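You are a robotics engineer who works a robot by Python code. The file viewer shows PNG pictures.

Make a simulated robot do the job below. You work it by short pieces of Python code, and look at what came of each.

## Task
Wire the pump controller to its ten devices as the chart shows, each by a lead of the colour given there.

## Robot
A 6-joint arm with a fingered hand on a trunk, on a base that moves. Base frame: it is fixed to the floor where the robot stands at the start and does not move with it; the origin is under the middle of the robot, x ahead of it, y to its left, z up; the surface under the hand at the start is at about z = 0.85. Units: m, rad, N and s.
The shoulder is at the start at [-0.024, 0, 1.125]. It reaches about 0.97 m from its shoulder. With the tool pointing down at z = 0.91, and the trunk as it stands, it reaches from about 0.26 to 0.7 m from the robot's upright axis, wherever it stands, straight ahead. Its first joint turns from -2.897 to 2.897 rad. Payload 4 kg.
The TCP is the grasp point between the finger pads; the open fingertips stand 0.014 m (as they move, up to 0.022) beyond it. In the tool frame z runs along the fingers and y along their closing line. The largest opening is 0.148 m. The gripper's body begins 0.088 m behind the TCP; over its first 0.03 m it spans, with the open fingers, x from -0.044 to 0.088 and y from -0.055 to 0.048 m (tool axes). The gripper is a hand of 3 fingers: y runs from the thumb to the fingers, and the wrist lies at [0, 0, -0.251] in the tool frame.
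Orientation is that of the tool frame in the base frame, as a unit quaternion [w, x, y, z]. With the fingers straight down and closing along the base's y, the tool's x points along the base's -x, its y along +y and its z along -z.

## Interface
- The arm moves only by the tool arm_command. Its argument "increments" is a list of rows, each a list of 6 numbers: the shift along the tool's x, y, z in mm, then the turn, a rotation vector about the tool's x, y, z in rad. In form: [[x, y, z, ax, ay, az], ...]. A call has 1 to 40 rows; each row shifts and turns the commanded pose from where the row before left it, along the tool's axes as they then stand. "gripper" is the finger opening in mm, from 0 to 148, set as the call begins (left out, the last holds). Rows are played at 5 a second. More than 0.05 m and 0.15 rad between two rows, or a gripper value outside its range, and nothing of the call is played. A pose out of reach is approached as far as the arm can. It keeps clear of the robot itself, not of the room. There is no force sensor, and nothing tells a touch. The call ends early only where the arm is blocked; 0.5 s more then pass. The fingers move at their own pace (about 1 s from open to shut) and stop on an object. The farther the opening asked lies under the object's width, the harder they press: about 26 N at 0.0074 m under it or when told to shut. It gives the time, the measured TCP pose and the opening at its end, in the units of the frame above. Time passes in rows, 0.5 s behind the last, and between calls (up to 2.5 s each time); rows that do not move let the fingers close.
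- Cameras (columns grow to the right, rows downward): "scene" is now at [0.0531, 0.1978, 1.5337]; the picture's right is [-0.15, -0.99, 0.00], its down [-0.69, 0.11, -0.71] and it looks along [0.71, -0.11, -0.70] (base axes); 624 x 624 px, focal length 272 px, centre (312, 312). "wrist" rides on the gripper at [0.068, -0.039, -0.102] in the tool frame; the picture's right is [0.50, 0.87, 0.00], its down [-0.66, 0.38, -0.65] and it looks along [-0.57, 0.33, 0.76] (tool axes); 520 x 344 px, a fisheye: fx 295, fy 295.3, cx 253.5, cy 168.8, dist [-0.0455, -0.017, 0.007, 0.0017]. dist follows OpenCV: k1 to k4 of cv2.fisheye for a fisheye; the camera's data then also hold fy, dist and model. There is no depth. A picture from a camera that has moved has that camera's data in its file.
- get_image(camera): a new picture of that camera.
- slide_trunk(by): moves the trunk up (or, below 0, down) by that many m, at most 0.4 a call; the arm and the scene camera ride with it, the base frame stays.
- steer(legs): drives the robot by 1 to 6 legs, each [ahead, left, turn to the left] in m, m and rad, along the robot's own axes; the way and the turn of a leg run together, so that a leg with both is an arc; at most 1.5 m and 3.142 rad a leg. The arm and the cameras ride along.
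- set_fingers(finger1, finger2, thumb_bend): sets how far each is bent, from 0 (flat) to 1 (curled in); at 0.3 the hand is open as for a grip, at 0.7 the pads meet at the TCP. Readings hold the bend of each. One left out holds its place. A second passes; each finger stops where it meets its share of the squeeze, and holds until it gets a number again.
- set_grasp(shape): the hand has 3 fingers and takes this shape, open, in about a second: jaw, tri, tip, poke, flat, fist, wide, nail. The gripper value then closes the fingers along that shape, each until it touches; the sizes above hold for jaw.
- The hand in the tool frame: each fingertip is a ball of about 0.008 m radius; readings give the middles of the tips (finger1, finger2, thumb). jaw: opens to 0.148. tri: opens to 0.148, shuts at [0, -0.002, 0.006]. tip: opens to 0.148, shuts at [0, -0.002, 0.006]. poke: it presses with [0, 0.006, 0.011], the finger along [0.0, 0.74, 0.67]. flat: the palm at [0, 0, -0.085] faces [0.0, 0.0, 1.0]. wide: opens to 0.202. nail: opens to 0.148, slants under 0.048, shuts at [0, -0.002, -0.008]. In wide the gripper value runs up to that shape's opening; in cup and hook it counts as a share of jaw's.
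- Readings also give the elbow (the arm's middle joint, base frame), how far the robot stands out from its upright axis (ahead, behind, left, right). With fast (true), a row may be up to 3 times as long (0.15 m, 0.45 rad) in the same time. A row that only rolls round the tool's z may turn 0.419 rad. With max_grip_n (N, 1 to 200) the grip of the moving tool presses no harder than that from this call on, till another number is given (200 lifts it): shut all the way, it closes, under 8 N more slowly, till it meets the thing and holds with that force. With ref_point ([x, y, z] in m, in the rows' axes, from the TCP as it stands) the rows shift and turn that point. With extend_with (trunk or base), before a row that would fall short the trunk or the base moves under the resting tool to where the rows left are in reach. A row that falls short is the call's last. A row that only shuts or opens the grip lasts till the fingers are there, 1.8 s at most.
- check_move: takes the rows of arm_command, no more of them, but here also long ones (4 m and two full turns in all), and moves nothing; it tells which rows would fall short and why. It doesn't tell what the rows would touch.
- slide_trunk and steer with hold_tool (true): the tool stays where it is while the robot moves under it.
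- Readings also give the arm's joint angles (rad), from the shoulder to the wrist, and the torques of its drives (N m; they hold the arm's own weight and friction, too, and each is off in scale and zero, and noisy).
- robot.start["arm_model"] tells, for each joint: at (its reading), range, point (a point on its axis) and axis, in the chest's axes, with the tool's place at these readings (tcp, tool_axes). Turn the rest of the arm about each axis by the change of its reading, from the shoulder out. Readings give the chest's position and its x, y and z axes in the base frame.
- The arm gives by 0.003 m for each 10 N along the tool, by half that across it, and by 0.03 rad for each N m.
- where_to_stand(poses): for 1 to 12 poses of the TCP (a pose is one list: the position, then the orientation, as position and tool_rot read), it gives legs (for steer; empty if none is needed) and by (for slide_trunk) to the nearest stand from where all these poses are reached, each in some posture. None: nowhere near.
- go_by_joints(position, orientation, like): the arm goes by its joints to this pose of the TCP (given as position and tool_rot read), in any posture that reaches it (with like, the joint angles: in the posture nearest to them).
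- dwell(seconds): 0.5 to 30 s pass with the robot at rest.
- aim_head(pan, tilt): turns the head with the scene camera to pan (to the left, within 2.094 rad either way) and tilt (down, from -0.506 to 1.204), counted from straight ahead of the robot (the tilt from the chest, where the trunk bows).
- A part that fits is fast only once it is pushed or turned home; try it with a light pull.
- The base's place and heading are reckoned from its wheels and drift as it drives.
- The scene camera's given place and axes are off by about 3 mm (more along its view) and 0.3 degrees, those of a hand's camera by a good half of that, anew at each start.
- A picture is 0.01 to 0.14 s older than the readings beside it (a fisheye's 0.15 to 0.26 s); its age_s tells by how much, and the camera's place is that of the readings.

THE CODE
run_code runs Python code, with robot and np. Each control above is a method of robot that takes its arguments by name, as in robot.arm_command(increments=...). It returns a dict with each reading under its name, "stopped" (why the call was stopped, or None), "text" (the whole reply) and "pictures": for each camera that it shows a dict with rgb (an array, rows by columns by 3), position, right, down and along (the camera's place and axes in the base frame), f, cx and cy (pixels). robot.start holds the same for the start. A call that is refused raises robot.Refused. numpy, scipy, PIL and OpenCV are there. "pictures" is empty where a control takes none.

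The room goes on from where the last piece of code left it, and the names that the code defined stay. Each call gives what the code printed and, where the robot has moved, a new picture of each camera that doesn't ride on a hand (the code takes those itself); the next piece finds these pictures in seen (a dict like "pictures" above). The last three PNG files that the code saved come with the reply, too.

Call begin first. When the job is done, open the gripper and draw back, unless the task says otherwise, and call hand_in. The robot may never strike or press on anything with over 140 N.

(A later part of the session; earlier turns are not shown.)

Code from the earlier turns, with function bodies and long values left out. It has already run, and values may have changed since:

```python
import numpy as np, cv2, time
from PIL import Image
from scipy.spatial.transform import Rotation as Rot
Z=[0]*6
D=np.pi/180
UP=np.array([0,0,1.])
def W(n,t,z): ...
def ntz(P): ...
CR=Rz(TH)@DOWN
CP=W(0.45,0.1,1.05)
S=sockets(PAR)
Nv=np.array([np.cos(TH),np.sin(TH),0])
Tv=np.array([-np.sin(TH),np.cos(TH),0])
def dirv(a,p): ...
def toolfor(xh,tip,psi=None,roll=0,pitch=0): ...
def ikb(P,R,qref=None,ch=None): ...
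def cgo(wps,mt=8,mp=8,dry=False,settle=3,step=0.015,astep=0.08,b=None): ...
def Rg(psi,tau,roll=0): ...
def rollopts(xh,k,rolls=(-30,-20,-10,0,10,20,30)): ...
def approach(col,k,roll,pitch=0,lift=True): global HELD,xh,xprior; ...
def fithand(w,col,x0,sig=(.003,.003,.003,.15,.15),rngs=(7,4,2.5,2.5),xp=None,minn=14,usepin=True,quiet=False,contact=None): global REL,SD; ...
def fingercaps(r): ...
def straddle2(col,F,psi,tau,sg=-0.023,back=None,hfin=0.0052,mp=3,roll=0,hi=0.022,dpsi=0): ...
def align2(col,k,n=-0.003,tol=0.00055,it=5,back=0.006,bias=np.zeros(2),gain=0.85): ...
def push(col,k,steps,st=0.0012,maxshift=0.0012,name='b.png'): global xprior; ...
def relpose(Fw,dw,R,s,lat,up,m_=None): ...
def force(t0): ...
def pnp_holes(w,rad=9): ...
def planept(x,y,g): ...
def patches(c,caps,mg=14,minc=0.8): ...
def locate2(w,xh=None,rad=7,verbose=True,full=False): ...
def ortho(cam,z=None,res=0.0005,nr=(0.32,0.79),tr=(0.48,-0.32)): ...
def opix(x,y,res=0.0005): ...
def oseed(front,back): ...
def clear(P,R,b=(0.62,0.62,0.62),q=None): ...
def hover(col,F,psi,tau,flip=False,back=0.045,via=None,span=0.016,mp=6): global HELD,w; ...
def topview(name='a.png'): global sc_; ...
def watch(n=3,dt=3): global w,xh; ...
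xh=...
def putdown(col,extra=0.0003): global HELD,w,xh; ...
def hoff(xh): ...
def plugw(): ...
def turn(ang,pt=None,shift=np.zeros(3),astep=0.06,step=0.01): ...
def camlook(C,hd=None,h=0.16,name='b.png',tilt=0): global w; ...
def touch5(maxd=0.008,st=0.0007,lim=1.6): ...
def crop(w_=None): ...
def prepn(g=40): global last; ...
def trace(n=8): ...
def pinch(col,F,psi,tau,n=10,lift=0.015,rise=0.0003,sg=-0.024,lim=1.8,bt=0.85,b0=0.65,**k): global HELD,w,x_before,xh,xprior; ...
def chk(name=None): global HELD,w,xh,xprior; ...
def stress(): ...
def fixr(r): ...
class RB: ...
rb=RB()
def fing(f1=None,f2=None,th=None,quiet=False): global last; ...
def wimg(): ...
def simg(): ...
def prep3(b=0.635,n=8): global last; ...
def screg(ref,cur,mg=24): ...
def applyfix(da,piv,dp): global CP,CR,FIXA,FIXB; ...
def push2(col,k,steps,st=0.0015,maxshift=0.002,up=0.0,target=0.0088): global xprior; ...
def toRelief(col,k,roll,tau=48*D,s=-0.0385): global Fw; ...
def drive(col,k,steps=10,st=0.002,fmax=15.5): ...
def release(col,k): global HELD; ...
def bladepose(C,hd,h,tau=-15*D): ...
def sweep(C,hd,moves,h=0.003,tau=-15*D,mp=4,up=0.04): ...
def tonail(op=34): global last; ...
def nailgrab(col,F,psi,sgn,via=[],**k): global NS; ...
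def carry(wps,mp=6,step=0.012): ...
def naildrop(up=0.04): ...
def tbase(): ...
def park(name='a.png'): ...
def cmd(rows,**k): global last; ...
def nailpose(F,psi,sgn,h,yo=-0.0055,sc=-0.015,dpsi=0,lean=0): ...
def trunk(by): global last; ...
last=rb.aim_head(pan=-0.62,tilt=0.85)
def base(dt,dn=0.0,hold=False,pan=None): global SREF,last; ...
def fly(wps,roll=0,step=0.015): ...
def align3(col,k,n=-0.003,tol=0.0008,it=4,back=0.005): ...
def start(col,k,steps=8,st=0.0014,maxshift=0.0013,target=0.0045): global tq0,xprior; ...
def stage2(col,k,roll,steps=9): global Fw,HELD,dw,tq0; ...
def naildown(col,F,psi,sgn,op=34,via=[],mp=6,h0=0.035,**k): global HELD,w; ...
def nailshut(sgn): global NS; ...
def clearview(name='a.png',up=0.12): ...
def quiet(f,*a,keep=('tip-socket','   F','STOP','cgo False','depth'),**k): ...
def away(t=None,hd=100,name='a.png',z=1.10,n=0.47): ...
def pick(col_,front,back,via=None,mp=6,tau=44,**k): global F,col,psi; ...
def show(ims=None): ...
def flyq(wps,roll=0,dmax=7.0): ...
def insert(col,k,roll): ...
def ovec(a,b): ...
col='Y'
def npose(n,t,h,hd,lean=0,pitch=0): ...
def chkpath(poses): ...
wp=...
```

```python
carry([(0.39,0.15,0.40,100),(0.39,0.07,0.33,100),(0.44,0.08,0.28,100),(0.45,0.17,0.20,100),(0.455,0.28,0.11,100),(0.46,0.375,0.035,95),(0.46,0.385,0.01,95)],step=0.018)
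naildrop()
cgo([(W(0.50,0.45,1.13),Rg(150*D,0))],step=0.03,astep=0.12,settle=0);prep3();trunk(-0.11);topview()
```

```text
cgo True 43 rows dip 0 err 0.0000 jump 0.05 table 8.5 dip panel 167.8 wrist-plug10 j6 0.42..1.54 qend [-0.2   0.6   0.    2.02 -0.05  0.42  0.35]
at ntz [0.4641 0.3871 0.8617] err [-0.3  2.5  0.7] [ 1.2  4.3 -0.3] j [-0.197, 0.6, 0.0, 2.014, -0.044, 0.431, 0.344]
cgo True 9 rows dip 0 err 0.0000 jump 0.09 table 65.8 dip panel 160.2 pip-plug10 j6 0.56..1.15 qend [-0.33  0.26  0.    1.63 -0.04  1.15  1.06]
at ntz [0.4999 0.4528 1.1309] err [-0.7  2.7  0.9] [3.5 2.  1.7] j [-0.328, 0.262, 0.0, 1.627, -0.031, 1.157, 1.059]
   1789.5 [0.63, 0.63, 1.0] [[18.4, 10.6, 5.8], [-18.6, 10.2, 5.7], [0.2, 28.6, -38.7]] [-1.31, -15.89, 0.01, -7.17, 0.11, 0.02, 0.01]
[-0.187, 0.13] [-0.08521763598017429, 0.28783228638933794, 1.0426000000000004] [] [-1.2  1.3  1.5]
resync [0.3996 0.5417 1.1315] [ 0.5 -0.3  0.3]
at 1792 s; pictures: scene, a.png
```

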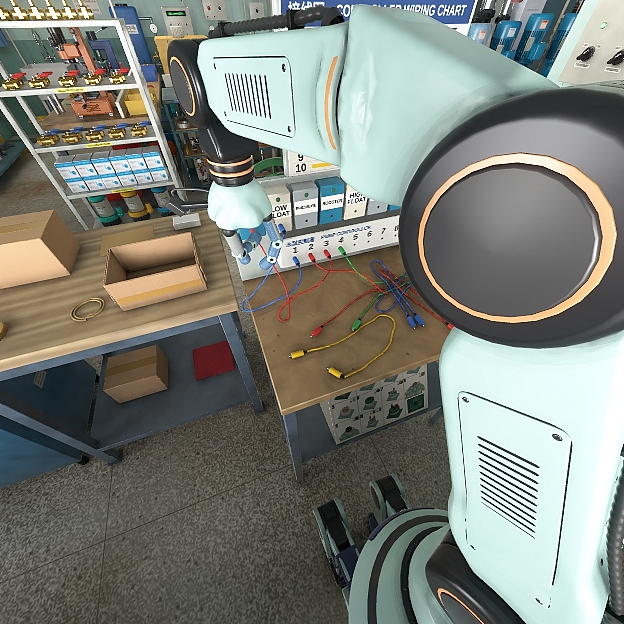

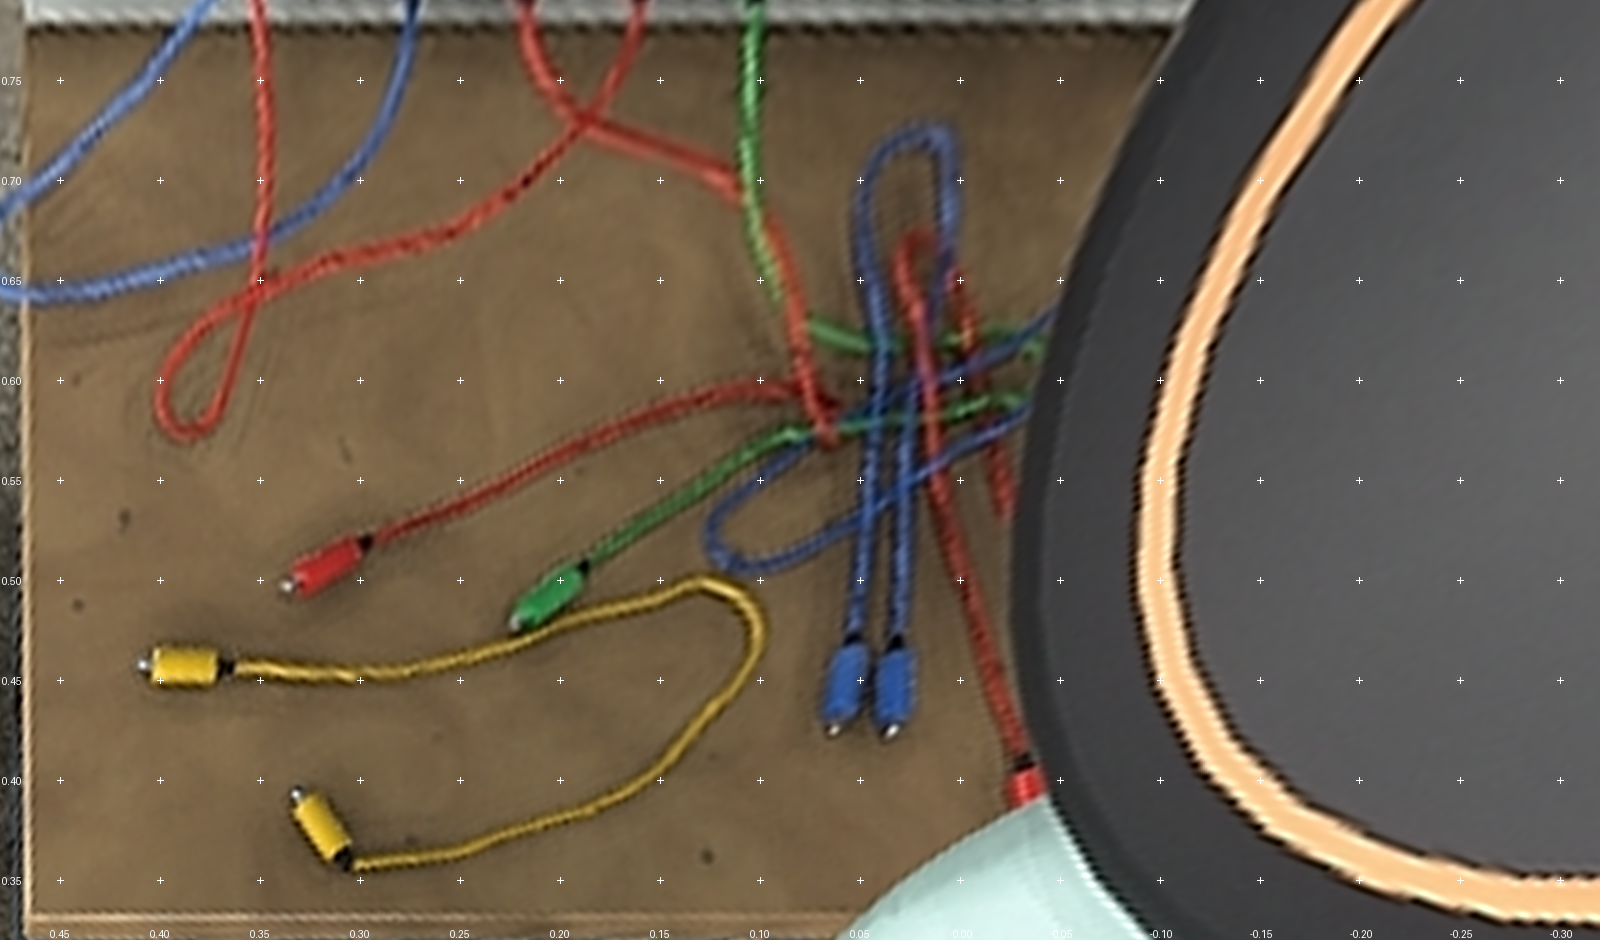

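```python
pick('Y',(152,665),(218,667))
rollopts(xh,4,(0,5,10))
k=4;ROLL=7*D
if REL[:2,2].mean()<0.0056:
    flyq([(0.465,0.38,0.92,98),(0.50,0.30,0.99,78)])
    flyq([(0.57,0.19,0.99,48),(0.645,0.12,0.965,22)],roll=ROLL)
    show(quiet(approach,col,k,ROLL,lift=False))
```

```text
[0.4575 0.4025 0.856 ] 99.75127460965173
hover 
cgo True 13 rows dip 0 err 0.0000 jump 0.09 table 32.2 tip panel 116.2 cam-plug11 j6 1.05..1.41 qend [0.24 0.4  0.   1.89 0.92 1.1  0.74]
coarse 0.99 moved 4.0 mm
fit ntz [0.4582 0.4037 0.856 ] psi 99.9 pitch -0.5 {0: (48, 0.04), 1: (13, 0.03), 3: (9, 0.08), 4: (6, 0.12)}
pinch 
tips rel plug (along,left,up) f1,f2,th [[-24.0, -18.4, 14.6], [-23.7, 18.6, 14.7], [-66.3, -0.0, 33.8]]
tips rel plug (along,left,up) f1,f2,th [[-24.5, -18.8, 9.0], [-23.5, 18.2, 9.1], [-66.5, 0.3, 28.2]]
tips rel plug (along,left,up) f1,f2,th [[-24.1, -18.1, 5.1], [-23.4, 18.9, 5.2], [-66.2, 0.8, 24.2]]
touch after 4.5 mm [ 0.94  0.96 -0.23] z 0.8692
tips rel plug (along,left,up) f1,f2,th [[-22.7, -15.0, 2.3], [-22.2, 15.5, 2.8], [-67.9, 1.0, 20.6]]
depth 3.8 h0 -0.8
[[6.4, 0.0, -0.3], [-18.0, 7.2, 6.5], [0.2, 27.7, -41.0]] [[-24.2, -12.6, 8.7], [-22.2, 11.7, -1.2], [-71.5, -1.5, 19.0]] tau 43.8 yaw -5.9
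4 0: j5 0.89 j6 0.27/0.25 j7 2.14 e0.000
   5: j5 0.98 j6 0.36/0.34 j7 2.10 e0.000
   10: j5 1.04 j6 0.44/0.43 j7 2.09 e0.000
fly 
   px [[223.9, 126.7], [256.7, 157.4]] tau 43.0 yaw -5.7 s -23.0 depth 4.0 corr 3.3 [[6.4, 0.0, -0.3], [-18.0, 7.2, 6.5]]
fly 
   px [[223.3, 126.9], [256.7, 157.7]] tau 41.5 yaw -5.1 s -23.0 depth 4.3 corr 3.1 [[6.4, 0.0, -0.3], [-18.0, 7.2, 6.5]]
approach 
[-27.1  -3.5   0.7] axis yaw -0.9 pitch 1.3 | [-23.4, -13.3, 9.5 tau 40.3 yaw -4.7
[-13.7   0.3  -0.5] axis yaw 1.6 pitch -1.4 | [-23.4, -12.1, 8.0 tau 42.1 yaw -6.5
at 1824 s; pictures: scene, a.png, b.png
```

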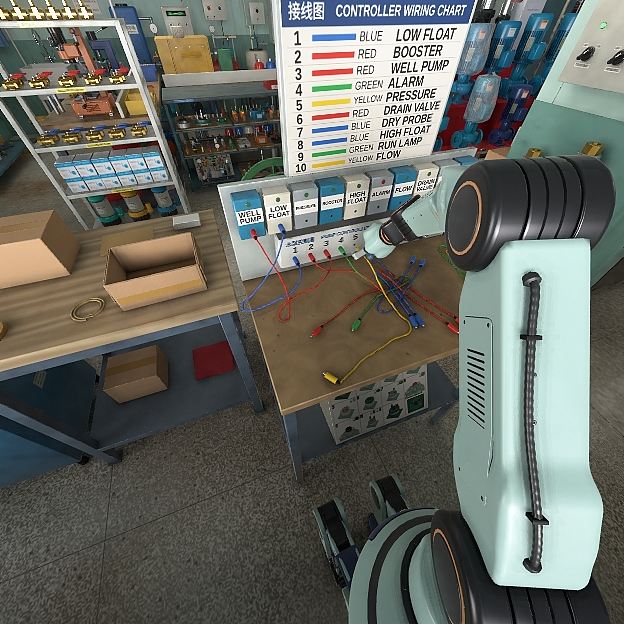

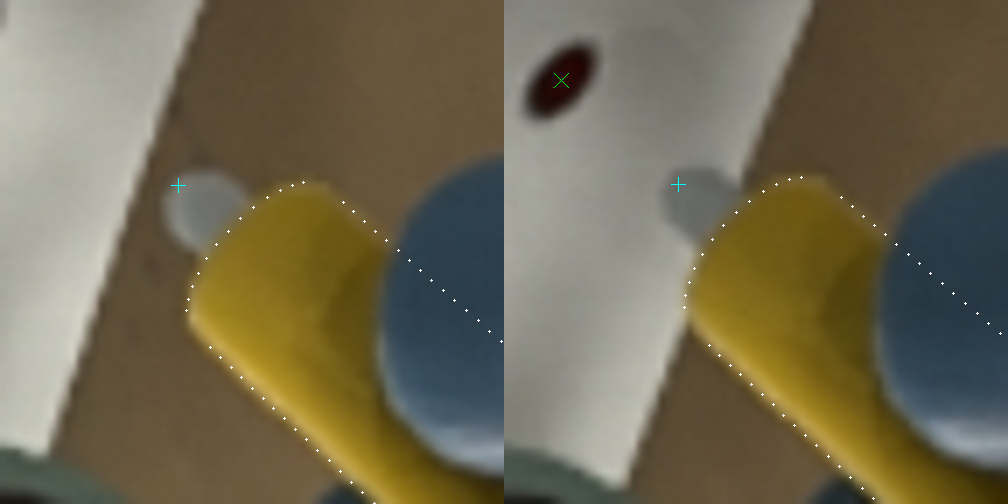

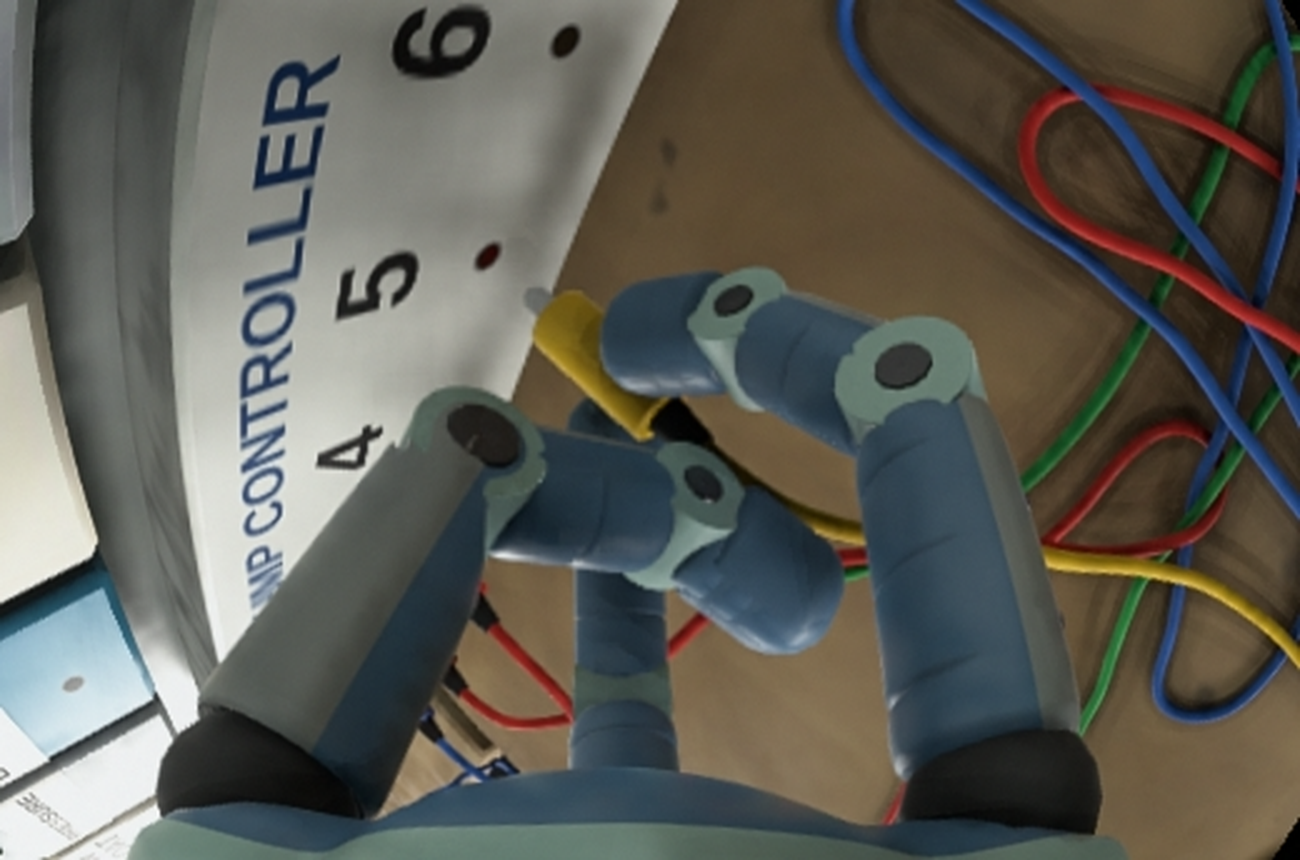

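```python
insert(col,k,ROLL)
away(0.42,name='c.png')
```

```text
align3 
[-2.5 -0.6  1.3] axis yaw 0.7 pitch -0.4 | [-23.4, -12.9, 9.0 tau 41.0 yaw -5.5
[-3.   0.  -0.5] axis yaw 0.6 pitch -0.2 | [-23.4, -13.0, 9.0 tau 40.8 yaw -5.4
start 
[-0.9  0.1 -0.7] axis yaw 0.6 pitch -0.2 | [-23.4, -12.9, 9.0 tau 40.9 yaw -5.5   F [0.  0.  0.1] s -22.7
[-0.3 -0.7  1.1] axis yaw -0.3 pitch 0.8 | [-22.8, -11.8, 8.3 tau 39.8 yaw -4.7   F [0.6 0.3 0.3] s -22.4
[ 0.2 -0.9  1.3] axis yaw -0.2 pitch 2.3 | [-21.9, -11.1, 8.2 tau 38.2 yaw -4.9   F [ 3.2  0.5 -0.5] s -21.7
[ 1.  -0.7  1.2] axis yaw 0.1 pitch 1.8 | [-21.8, -11.4, 8.8 tau 38.7 yaw -5.0   F [2.9 0.5 0.4] s -21.9
[ 2.1 -0.8  1.1] axis yaw -1.0 pitch 3.4 | [-22.4, -12.0, 8.9 tau 37.0 yaw -4.3   F [4.1 0.4 0.2] s -22.2
[ 2.5 -0.8  1.2] axis yaw -0.5 pitch 1.1 | [-22.2, -11.8, 8.9 tau 39.3 yaw -4.5   F [4.7 0.2 0.8] s -22.3
[ 2.7 -1.   1.4] axis yaw -0.8 pitch 2.3 | [-21.8, -11.7, 8.8 tau 38.1 yaw -4.3   F [5.2 0.6 1.1] s -21.9
[ 2.5 -1.1  1.6] axis yaw 1.1 pitch 1.6 | [-22.1, -11.5, 6.9 tau 38.9 yaw -6.0   F [7.2 0.6 0.9] s -21.7
[ 2.8 -1.1  1.6] axis yaw 0.9 pitch -0.4 | [-21.8, -10.9, 5.6 tau 40.9 yaw -5.6   F [8.1 0.5 0.8] s -21.2
[ 3.2 -1.3  1.8] axis yaw 1.7 pitch 0.7 | [-21.0, -10.9, 5.9 tau 39.9 yaw -6.5   F [9.5 0.4 0.9] s -20.8
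[ 3.6 -1.3  1.6] axis yaw 0.6 pitch 0.3 | [-19.2, -11.1, 5.7 tau 40.1 yaw -5.4   F [8.3 0.3 0.8] s -18.8
stage2 
[ 4.4 -0.5  1. ] axis yaw -0.6 pitch 2.1 | [-28.3, -26.1, -1.2 tau 38.4 yaw -4.5
[4.9 0.4 0.1] axis yaw 0.0 pitch 1.3 | [-43.0, -19.4, -4.4 tau 46.5 yaw -0.3
[4.8 0.2 0.3] axis yaw -0.1 pitch 1.4 | [-40.9, -20.8, -3.4 tau 46.4 yaw -0.3
[4.6 0.2 0.3] axis yaw 0.1 pitch -1.7 | [-36.1, -9.4, -1.6 tau 49.4 yaw -0.1
[4.7 0.2 0.3] axis yaw -0.9 pitch -1.8 | [-34.5, -9.1, -1.5 tau 49.5 yaw 1.1   F [5.9 0.  0.1]
[ 4.6 -0.2  0.3] axis yaw -1.4 pitch -0.9 | [-36.2, -9.5, -1.0 tau 48.5 yaw 1.4   F [ 7.4 -0.2  0.2]
[ 4.9 -0.3  0.5] axis yaw -2.5 pitch 1.8 | [-35.6, -9.7, 0.4 tau 45.6 yaw 2.1   F [10.4 -1.  -0. ]
[ 6. -0.  0.] axis yaw -4.4 pitch 3.8 | [-34.9, -11.0, 1.9 tau 43.5 yaw 3.5   F [11.3 -0.6  1.2]
[8.5 0.  0.1] axis yaw -3.2 pitch 2.0 | [-35.1, -10.9, 1.1 tau 45.6 yaw 2.9   F [ 9.5 -0.6  0.6]
[ 9.5  0.2 -0. ] axis yaw -1.7 pitch 1.3 | [-34.9, -10.7, 1.0 tau 46.4 yaw 1.5   F [12.1 -0.3  1.2]
[ 9.6  0.3 -0.1] axis yaw -1.3 pitch 1.3 | [-35.9, -10.9, 0.4 tau 46.4 yaw 1.3   F [16.6  0.2  0.2]
release 
[ 9.1  0.4 -0.1] axis yaw -0.3 pitch 0.3 | [-39.1, -23.8, -4.0 tau 47.7 yaw 0.2
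{0: 9.5, 1: 9.1, 11: 9.5, 3: 8.7, 2: 9.1, 10: 10.9, 4: 9.1}
cgo True 18 rows dip 0 err 0.0000 jump 0.14 table 120.6 tip panel 40.6 tip-plug4 j6 0.48..1.27 qend [-0.09  0.05  0.    1.61  0.35  1.27  1.58]
at ntz [0.4698 0.4219 1.0985] err [-0.6  1.9 -1.5] [ 4.3 -3.1 -5.9] j [-0.091, 0.045, 0.0, 1.625, 0.349, 1.262, 1.585]
at 1858 s; pictures: scene, a.png, b.png, c.png
```

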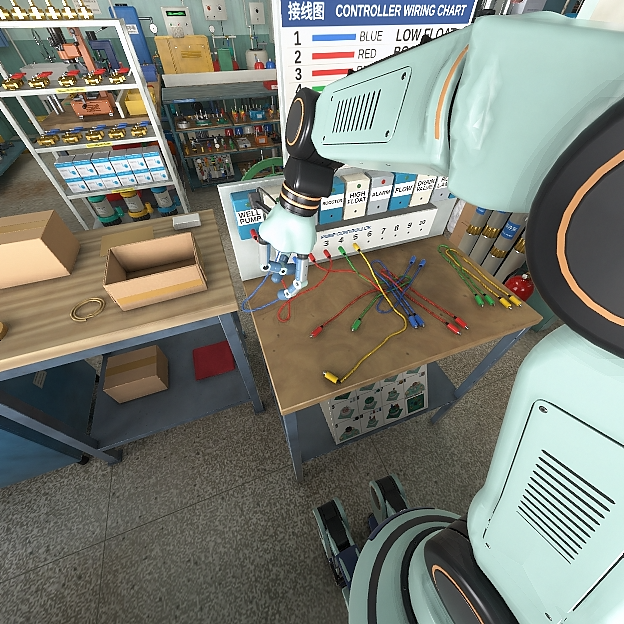

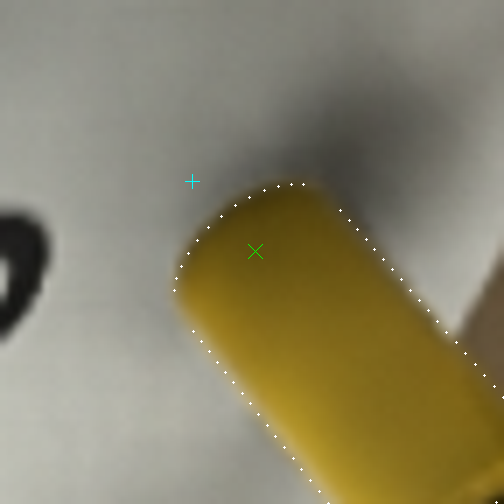

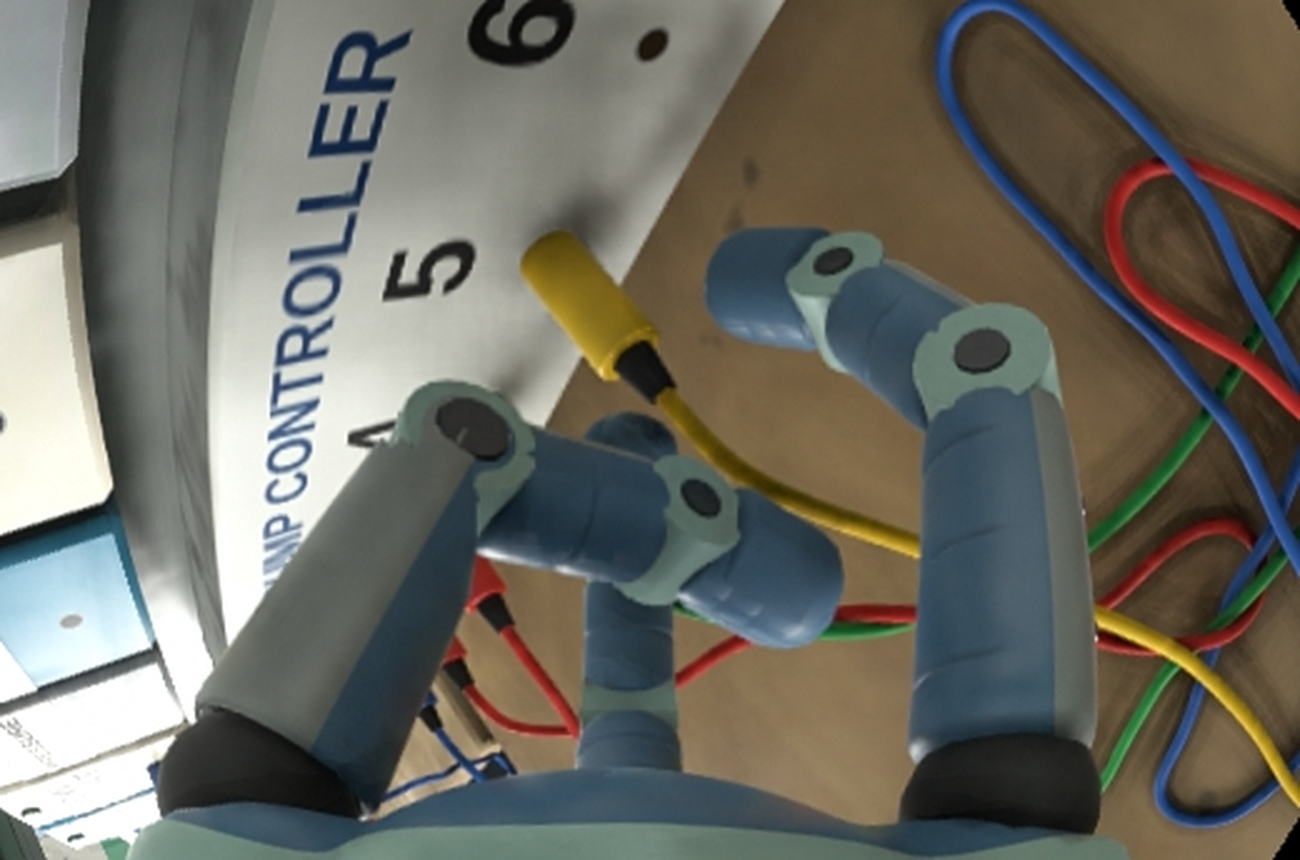

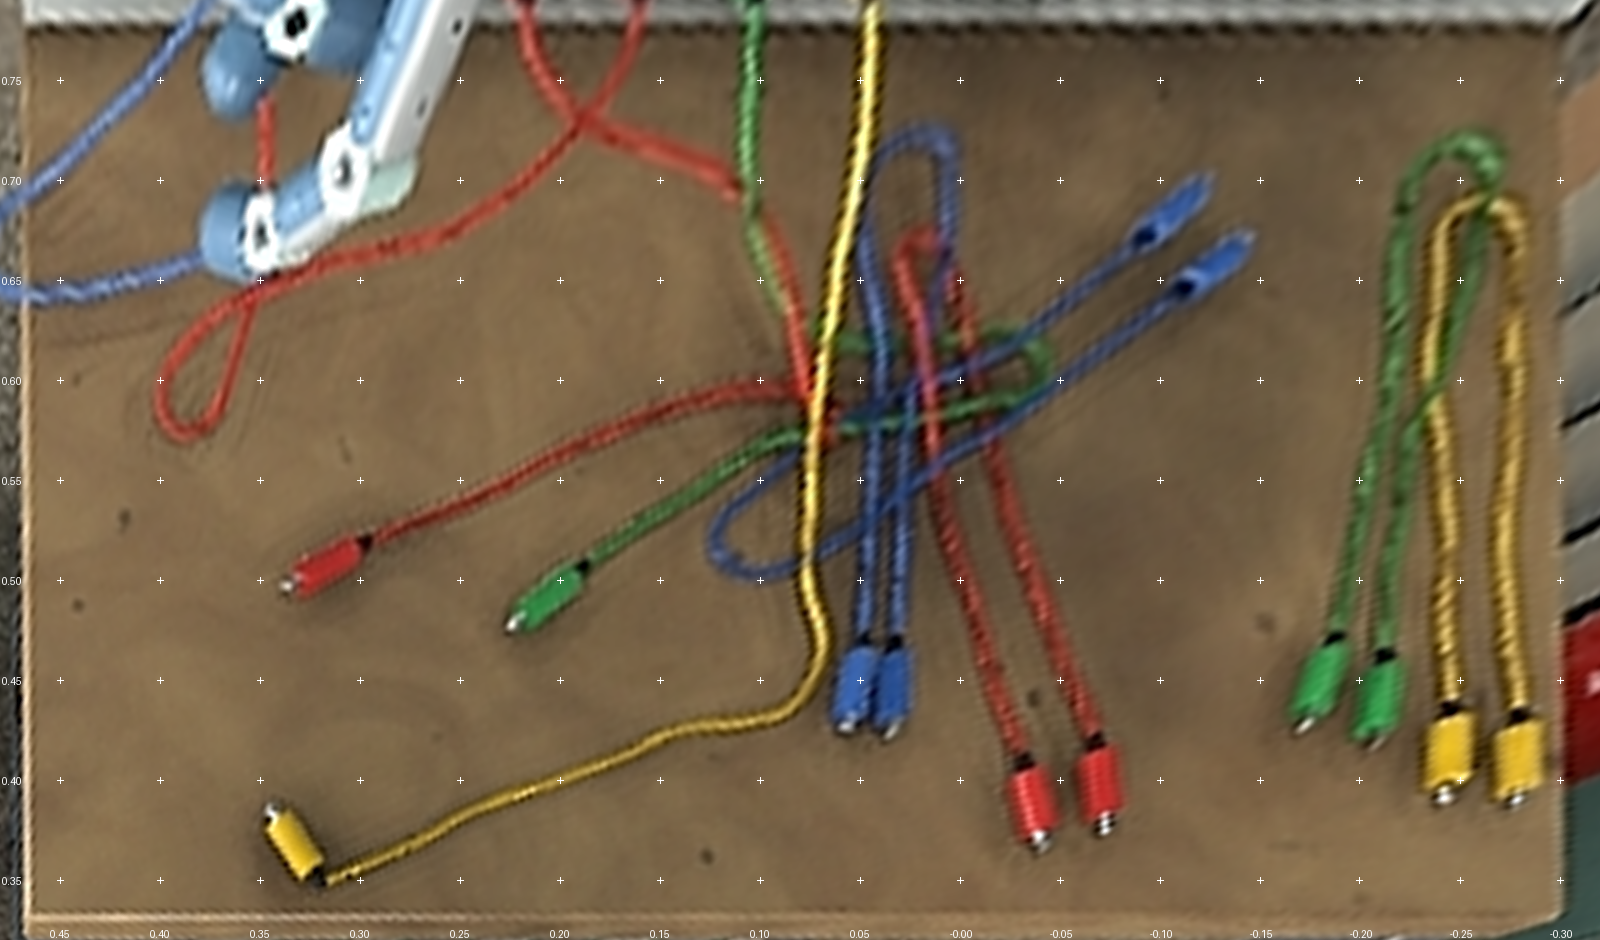

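```python
base(0.11,pan=-0.5,hold=True)
pick('R',(298,581),(356,548))
rollopts(xh,13,(0,5,10))
```

```text
[-0.0414, 0.4116, 0.186] [] None
resync [0.3746 0.5091 1.0975] [-0.5 -0.1  0.1]
screg 107 panel 43 x [-0.1 -0.7  0.8 -0.3  0.1 -0.5] res med 0.21
tbase 0.410 nbase -0.027
[0.5003 0.3295 0.856 ] 131.12536288673152
hover 
cgo True 12 rows dip 0 err 0.0000 jump 0.11 table 31.6 tip panel 44.5 wrist j6 1.38..1.78 qend [0.4  0.87 0.   0.96 0.51 1.78 0.58]
coarse 1.00 moved 2.2 mm
fit ntz [0.4995 0.3311 0.8551] psi 130.6 pitch 0.7 {0: (48, 0.13), 1: (13, -0.05), 3: (9, 0.21), 4: (6, 0.49)}
pinch 
tips rel plug (along,left,up) f1,f2,th [[-24.4, -17.7, 14.3], [-23.8, 17.9, 15.6], [-68.8, 0.4, 34.6]]
tips rel plug (along,left,up) f1,f2,th [[-24.4, -16.8, 9.7], [-24.4, 18.8, 11.0], [-69.0, 0.4, 30.1]]
tips rel plug (along,left,up) f1,f2,th [[-24.7, -18.7, 4.9], [-25.0, 16.9, 6.2], [-69.5, -1.8, 25.2]]
touch after 4.0 mm [ 1.46  1.16 -0.23] z 0.8682
tips rel plug (along,left,up) f1,f2,th [[-22.1, -15.6, 3.6], [-21.9, 14.5, 3.1], [-68.7, -0.6, 20.8]]
depth 3.7 h0 0.5
[[13.5, 4.7, 4.1], [-12.4, 4.8, 3.7], [0.0, 27.8, -41.2]] [[-20.1, -13.3, 3.6], [-22.0, 12.5, 3.8], [-67.6, -2.7, 23.5]] tau 39.9 yaw 3.5
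13 0: j5 0.57 j6 0.72/0.68 j7 2.36 e0.000
   5: j5 0.66 j6 0.79/0.75 j7 2.34 e0.000
   10: j5 0.74 j6 0.86/0.82 j7 2.33 e0.000
at 1882 s; pictures: scene, b.png, a.png
```

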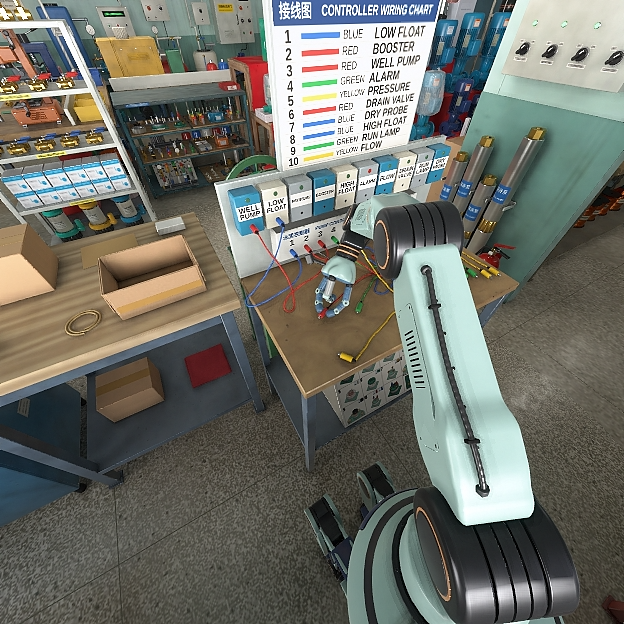

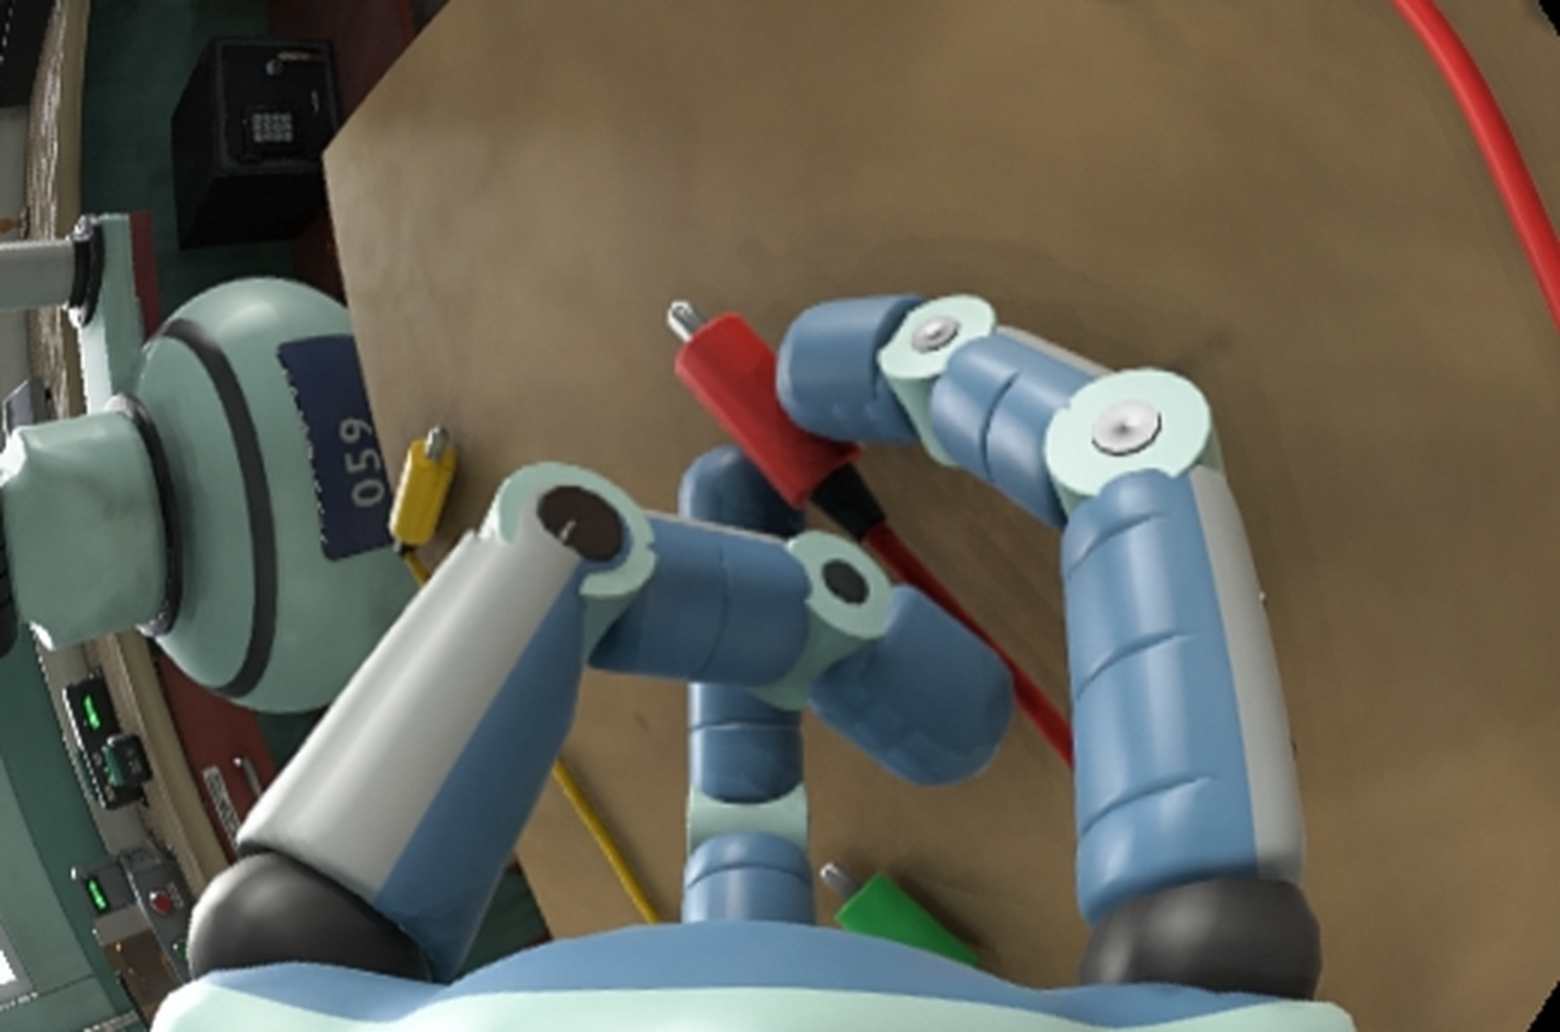

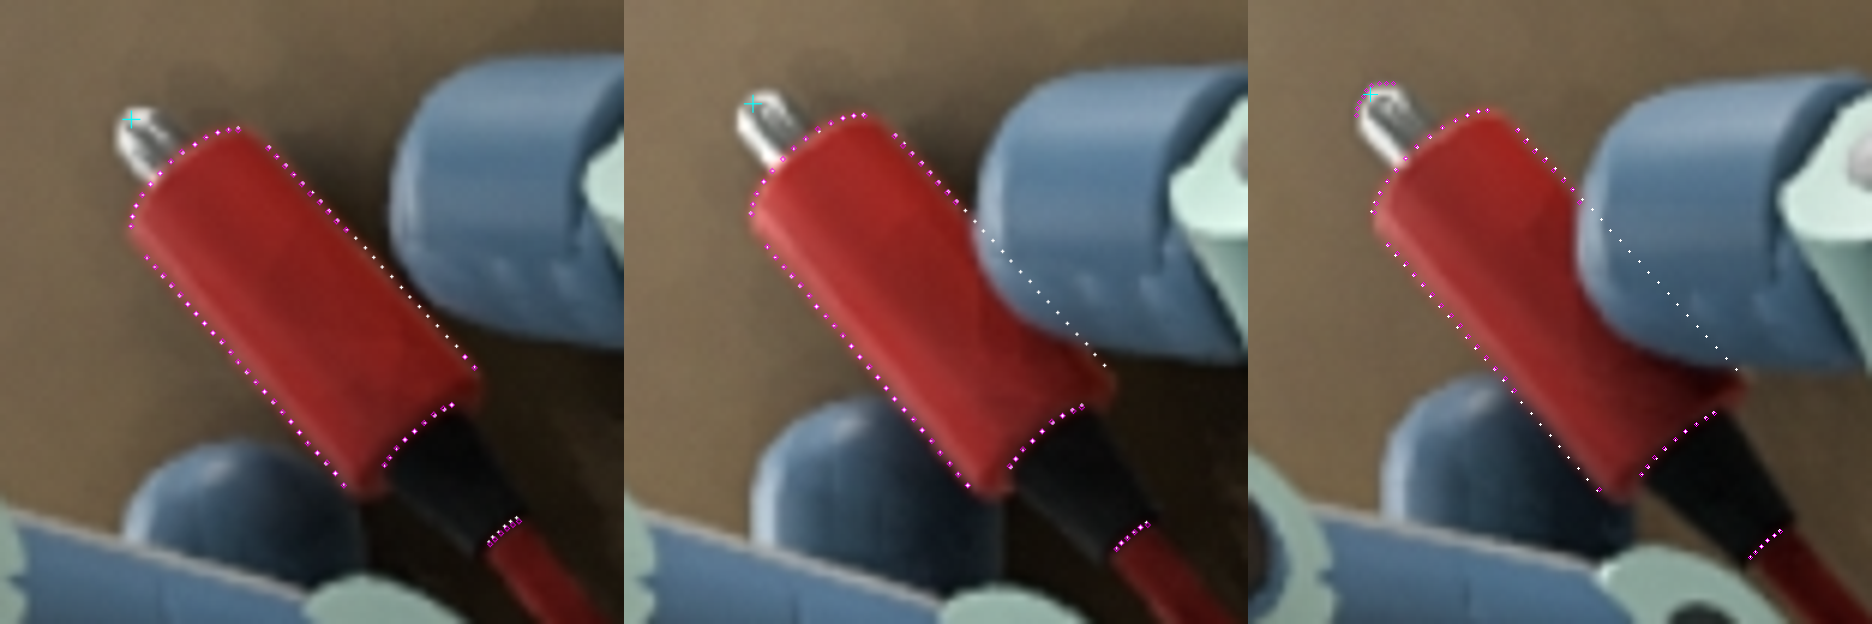

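```python
k=13;ROLL=3*D
flyq([(0.51,0.315,0.93,112),(0.565,0.26,1.0,78)])
flyq([(0.645,0.21,1.035,38)],roll=ROLL)
flyq([(0.685,0.19,1.045,18)],roll=ROLL)
show(quiet(approach,col,k,ROLL,lift=False))
```

```text
fly 
   px [[234.8, 114.9], [268.1, 150.7]] tau 38.4 yaw 2.6 s -21.0 depth 4.1 corr 3.3 [[13.5, 4.7, 4.1], [-12.4, 4.8, 3.7]]
fly 
   px [[235.7, 112.5], [270.6, 148.2]] tau 34.0 yaw 3.8 s -20.8 depth 5.0 corr 6.1 [[13.5, 4.7, 4.1], [-12.4, 4.8, 3.7]]
fly 
   px [[232.7, 115.4], [269.0, 150.1]] tau 32.5 yaw 2.5 s -20.5 depth 4.2 corr 3.9 [[13.5, 4.7, 4.1], [-12.4, 4.8, 3.7]]
approach 
[-24.   -3.5   3. ] axis yaw -0.7 pitch 3.5 | [-19.5, -13.2, 4.5 tau 28.9 yaw 3.0
[-13.4   1.8   3.5] axis yaw 3.8 pitch 5.6 | [-20.2, -13.1, 4.5 tau 23.5 yaw -1.3
at 1894 s; pictures: scene, a.png, b.png
```

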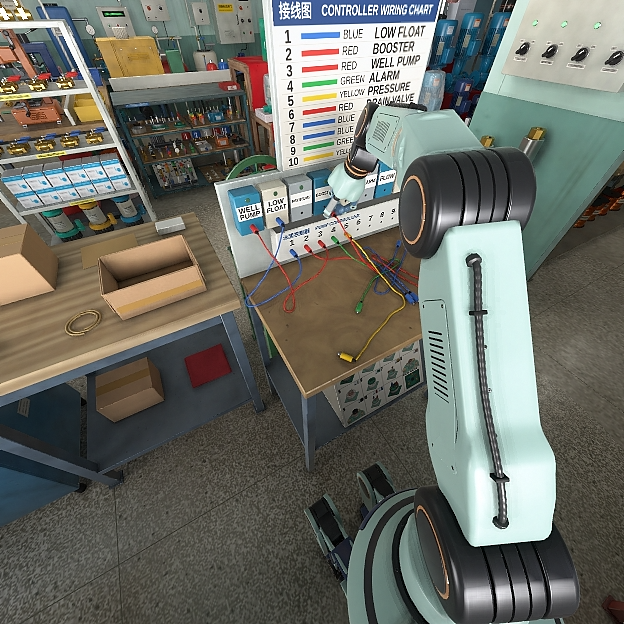

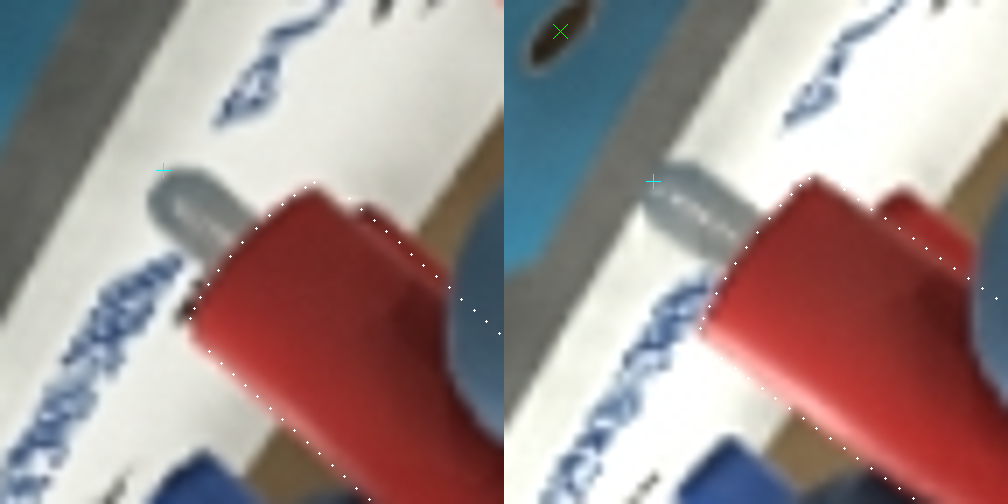

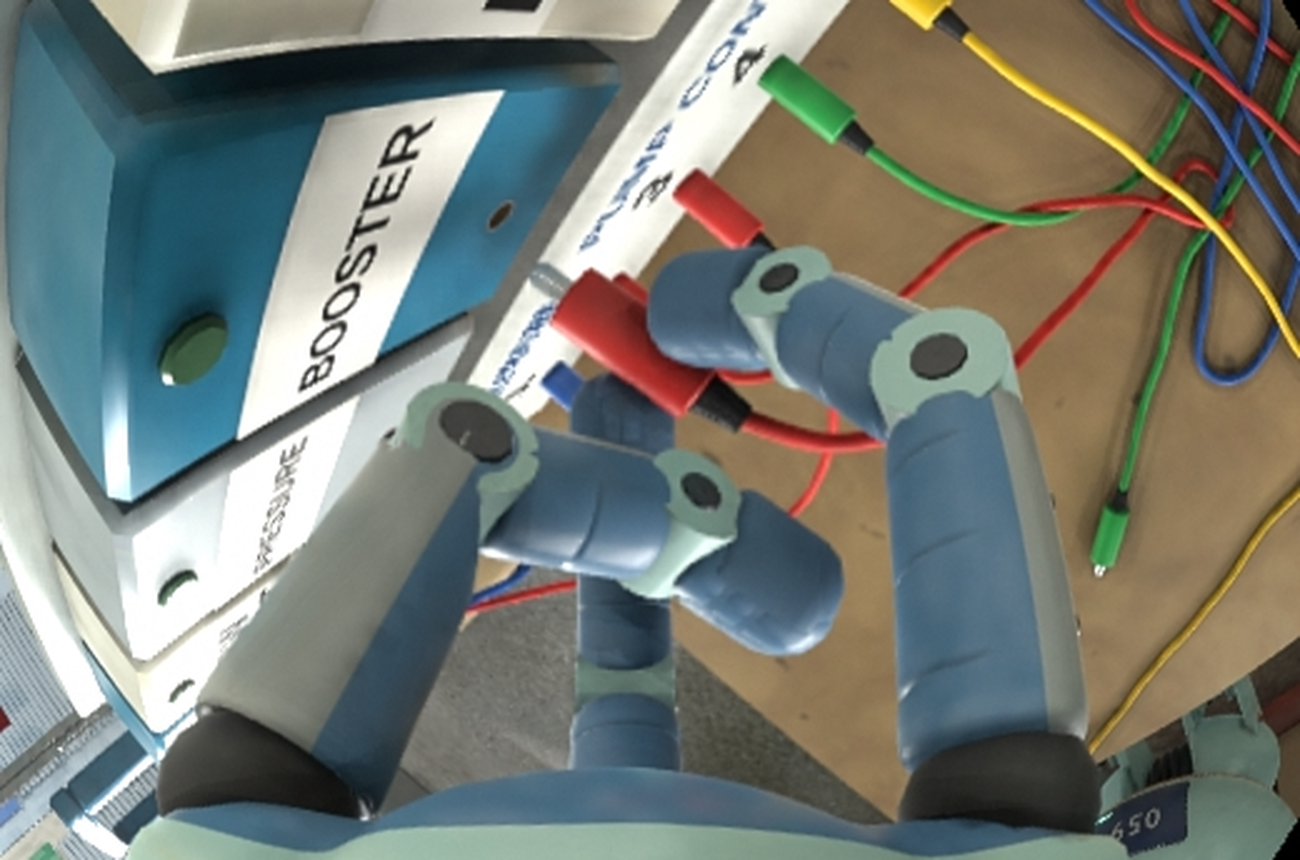

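```python
for dp in (0.0,0.004):
  for tau_ in (xh[3],20*D,16*D):
    x_=xh.copy();x_[3]=tau_
    P,R=toolfor(x_,S[k]+dp*Nv,roll=ROLL);q,e_=ikb(P,R);print(dp,round(tau_/D),clear(P,R,last['bend'],q),np.round(q,2),round(e_,4))
```

```text
0.0 24 (np.float64(199.2), 'dip', np.float64(3.9), 'tpip') [0.4  0.67 0.   0.74 0.28 1.19 2.74] 0.0
0.0 20 (np.float64(201.2), 'dip', np.float64(0.3), 'tpip') [0.39 0.77 0.   0.54 0.24 1.35 2.78] 0.0
0.0 16 (np.float64(203.4), 'dip', np.float64(-6.4), 'cam') [0.38 0.84 0.   0.38 0.21 1.5  2.81] 0.0095
0.004 24 (np.float64(199.2), 'dip', np.float64(-0.1), 'tpip') [0.4  0.69 0.   0.71 0.27 1.21 2.75] 0.0
0.004 20 (np.float64(201.2), 'dip', np.float64(-3.7), 'tpip') [0.39 0.8  0.   0.47 0.24 1.38 2.79] 0.0
0.004 16 (np.float64(203.4), 'dip', np.float64(-10.4), 'cam') [0.38 0.85 0.   0.37 0.2  1.5  2.82] 0.0132
at 1894 s; pictures: none, as the robot has not moved
```

```python
def fly(wps,roll=0,step=0.015):
    "waypoints (n,t,z,heading[,pitch]) of the pin's tip"
    cgo([toolfor(xh,W(*p[:3]),psi=p[3]*D,roll=roll,pitch=(p[4]*D if len(p)>4 else 0)) for p in wps],mt=3,mp=6,settle=2,step=step,astep=0.07);return chk()
tq0=np.array(last['joint torques'])
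flyq([(0.705,0.195,1.06,25,25),(0.70,0.205,1.09,35,42)],roll=ROLL)
flyq([(0.70,0.215,1.12,38,45)],roll=ROLL)
flyq([(0.70,0.22,1.14,38,45)],roll=ROLL)
show()
```

```text
fly 
   px [[228.0, 119.4], [271.0, 146.8]] tau 18.7 yaw -2.7 s -20.7 depth 6.0 corr 4.6 [[13.5, 4.7, 4.1], [-10.6, 6.9, 3.4]]
fly 
   px [[227.6, 120.4], [271.7, 145.7]] tau 15.7 yaw -3.9 s -20.2 depth 6.8 corr 5.4 [[13.5, 4.7, 4.1], [-10.6, 6.9, 3.4]]
fly 
   px [[227.6, 121.2], [272.3, 145.5]] tau 15.0 yaw -5.1 s -20.0 depth 7.1 corr 5.7 [[13.5, 4.7, 4.1], [-10.6, 6.9, 3.4]]
Traceback (most recent call last):
  File "code232", line 7, in <module>
    flyq([(0.70,0.22,1.14,38,45)],roll=ROLL)
    ~~~~^^^^^^^^^^^^^^^^^^^^^^^^^^^^^^^^^^^^
  File "code213", line 6, in flyq
    if REL[:2,2].mean()>dmax/1000: show();raise RuntimeError('plug is creeping out')
                                          ^^^^^^^^^^^^^^^^^^^^^^^^^^^^^^^^^^^^^^^^^^
RuntimeError: plug is creeping out
at 1903 s; pictures: scene, b.png
```

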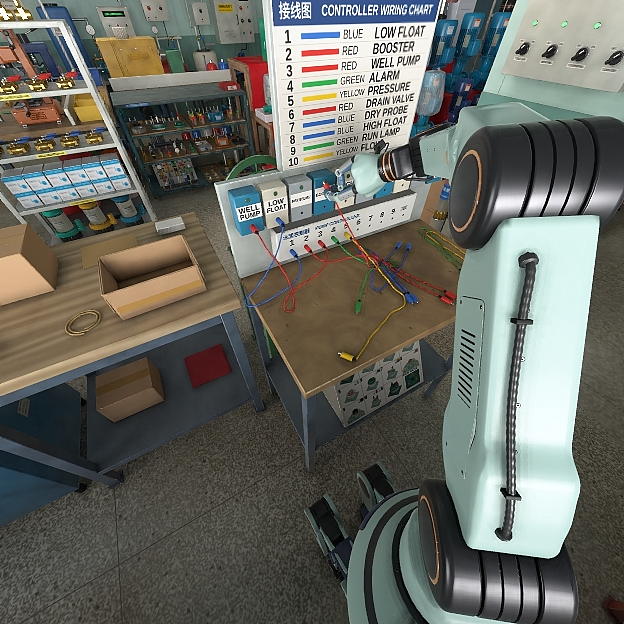

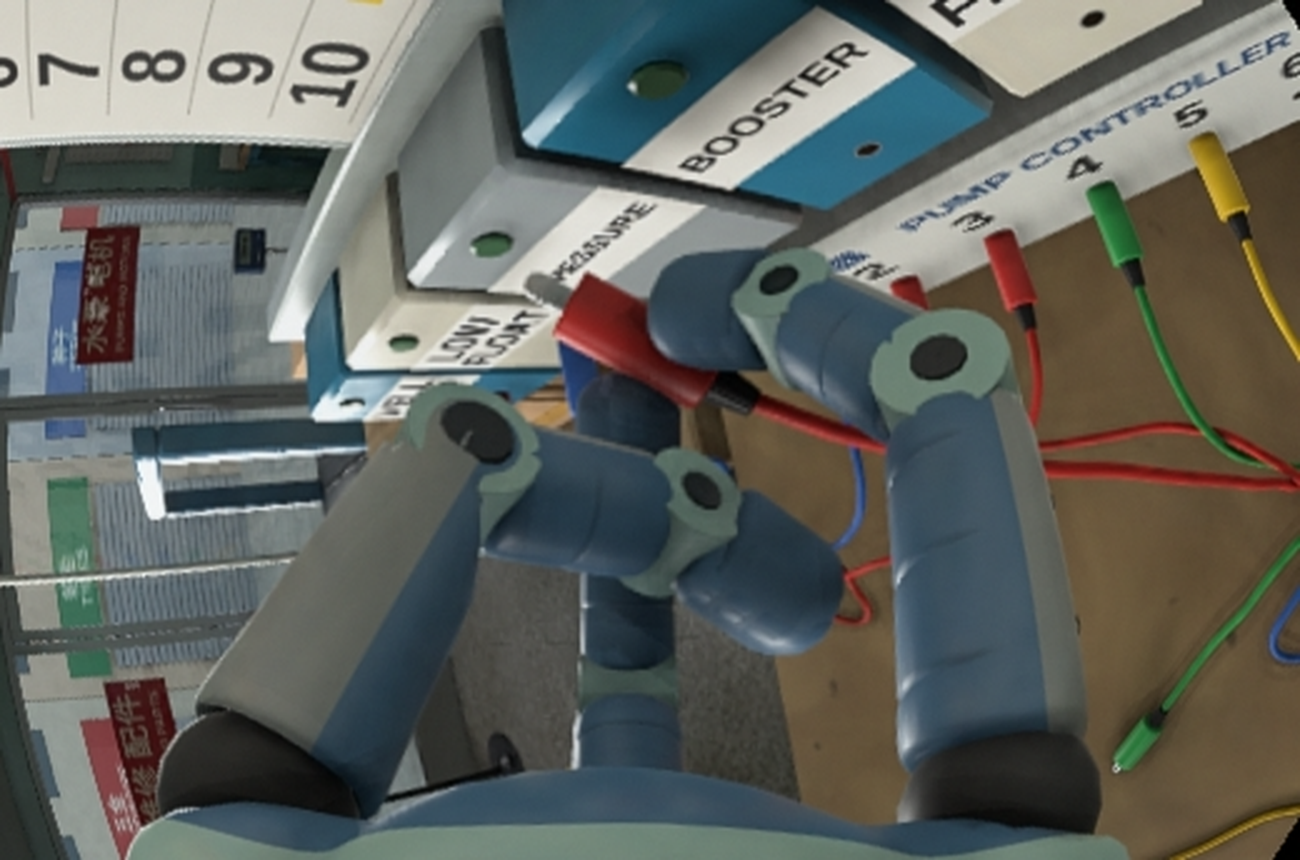

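```python
flyq([(0.66,0.22,1.06,45,40),(0.60,0.26,0.97,65,25),(0.56,0.31,0.90,80,10),(0.55,0.33,0.875,85,0)],dmax=12)
F,psi=putdown(col)
away(0.47,name='a.png')
```

```text
fly 
   px [[227.6, 117.5], [270.7, 142.3]] tau 10.7 yaw -1.1 s -19.8 depth 11.1 corr 9.6 [[12.1, 5.4, 3.3], [-10.6, 5.3, 3.3]]
bend [0.63, 0.63, 1.0] [[17.5, 9.9, 5.4], [-17.9, 11.2, 6.6], [0.5, 28.5, -40.2]] 
coarse 0.88 moved 7.6 mm
fit ntz [0.543  0.326  0.8553] psi 103.7 pitch 1.1 {0: (40, 0.06), 1: (13, -0.02)}
cgo True 11 rows dip 0 err 0.0000 jump 0.05 table 37.3 tip panel 75.7 cam-plug11 j6 0.93..1.33 qend [0.06 0.05 0.   1.61 0.37 1.33 1.44]
at ntz [0.4723 0.4693 1.0988] err [ 2.4 -0.2 -1.2] [ 0.5 -4.5  0.9] j [0.065, 0.049, 0.0, 1.614, 0.372, 1.323, 1.436]
at 1915 s; pictures: scene, a.png
```

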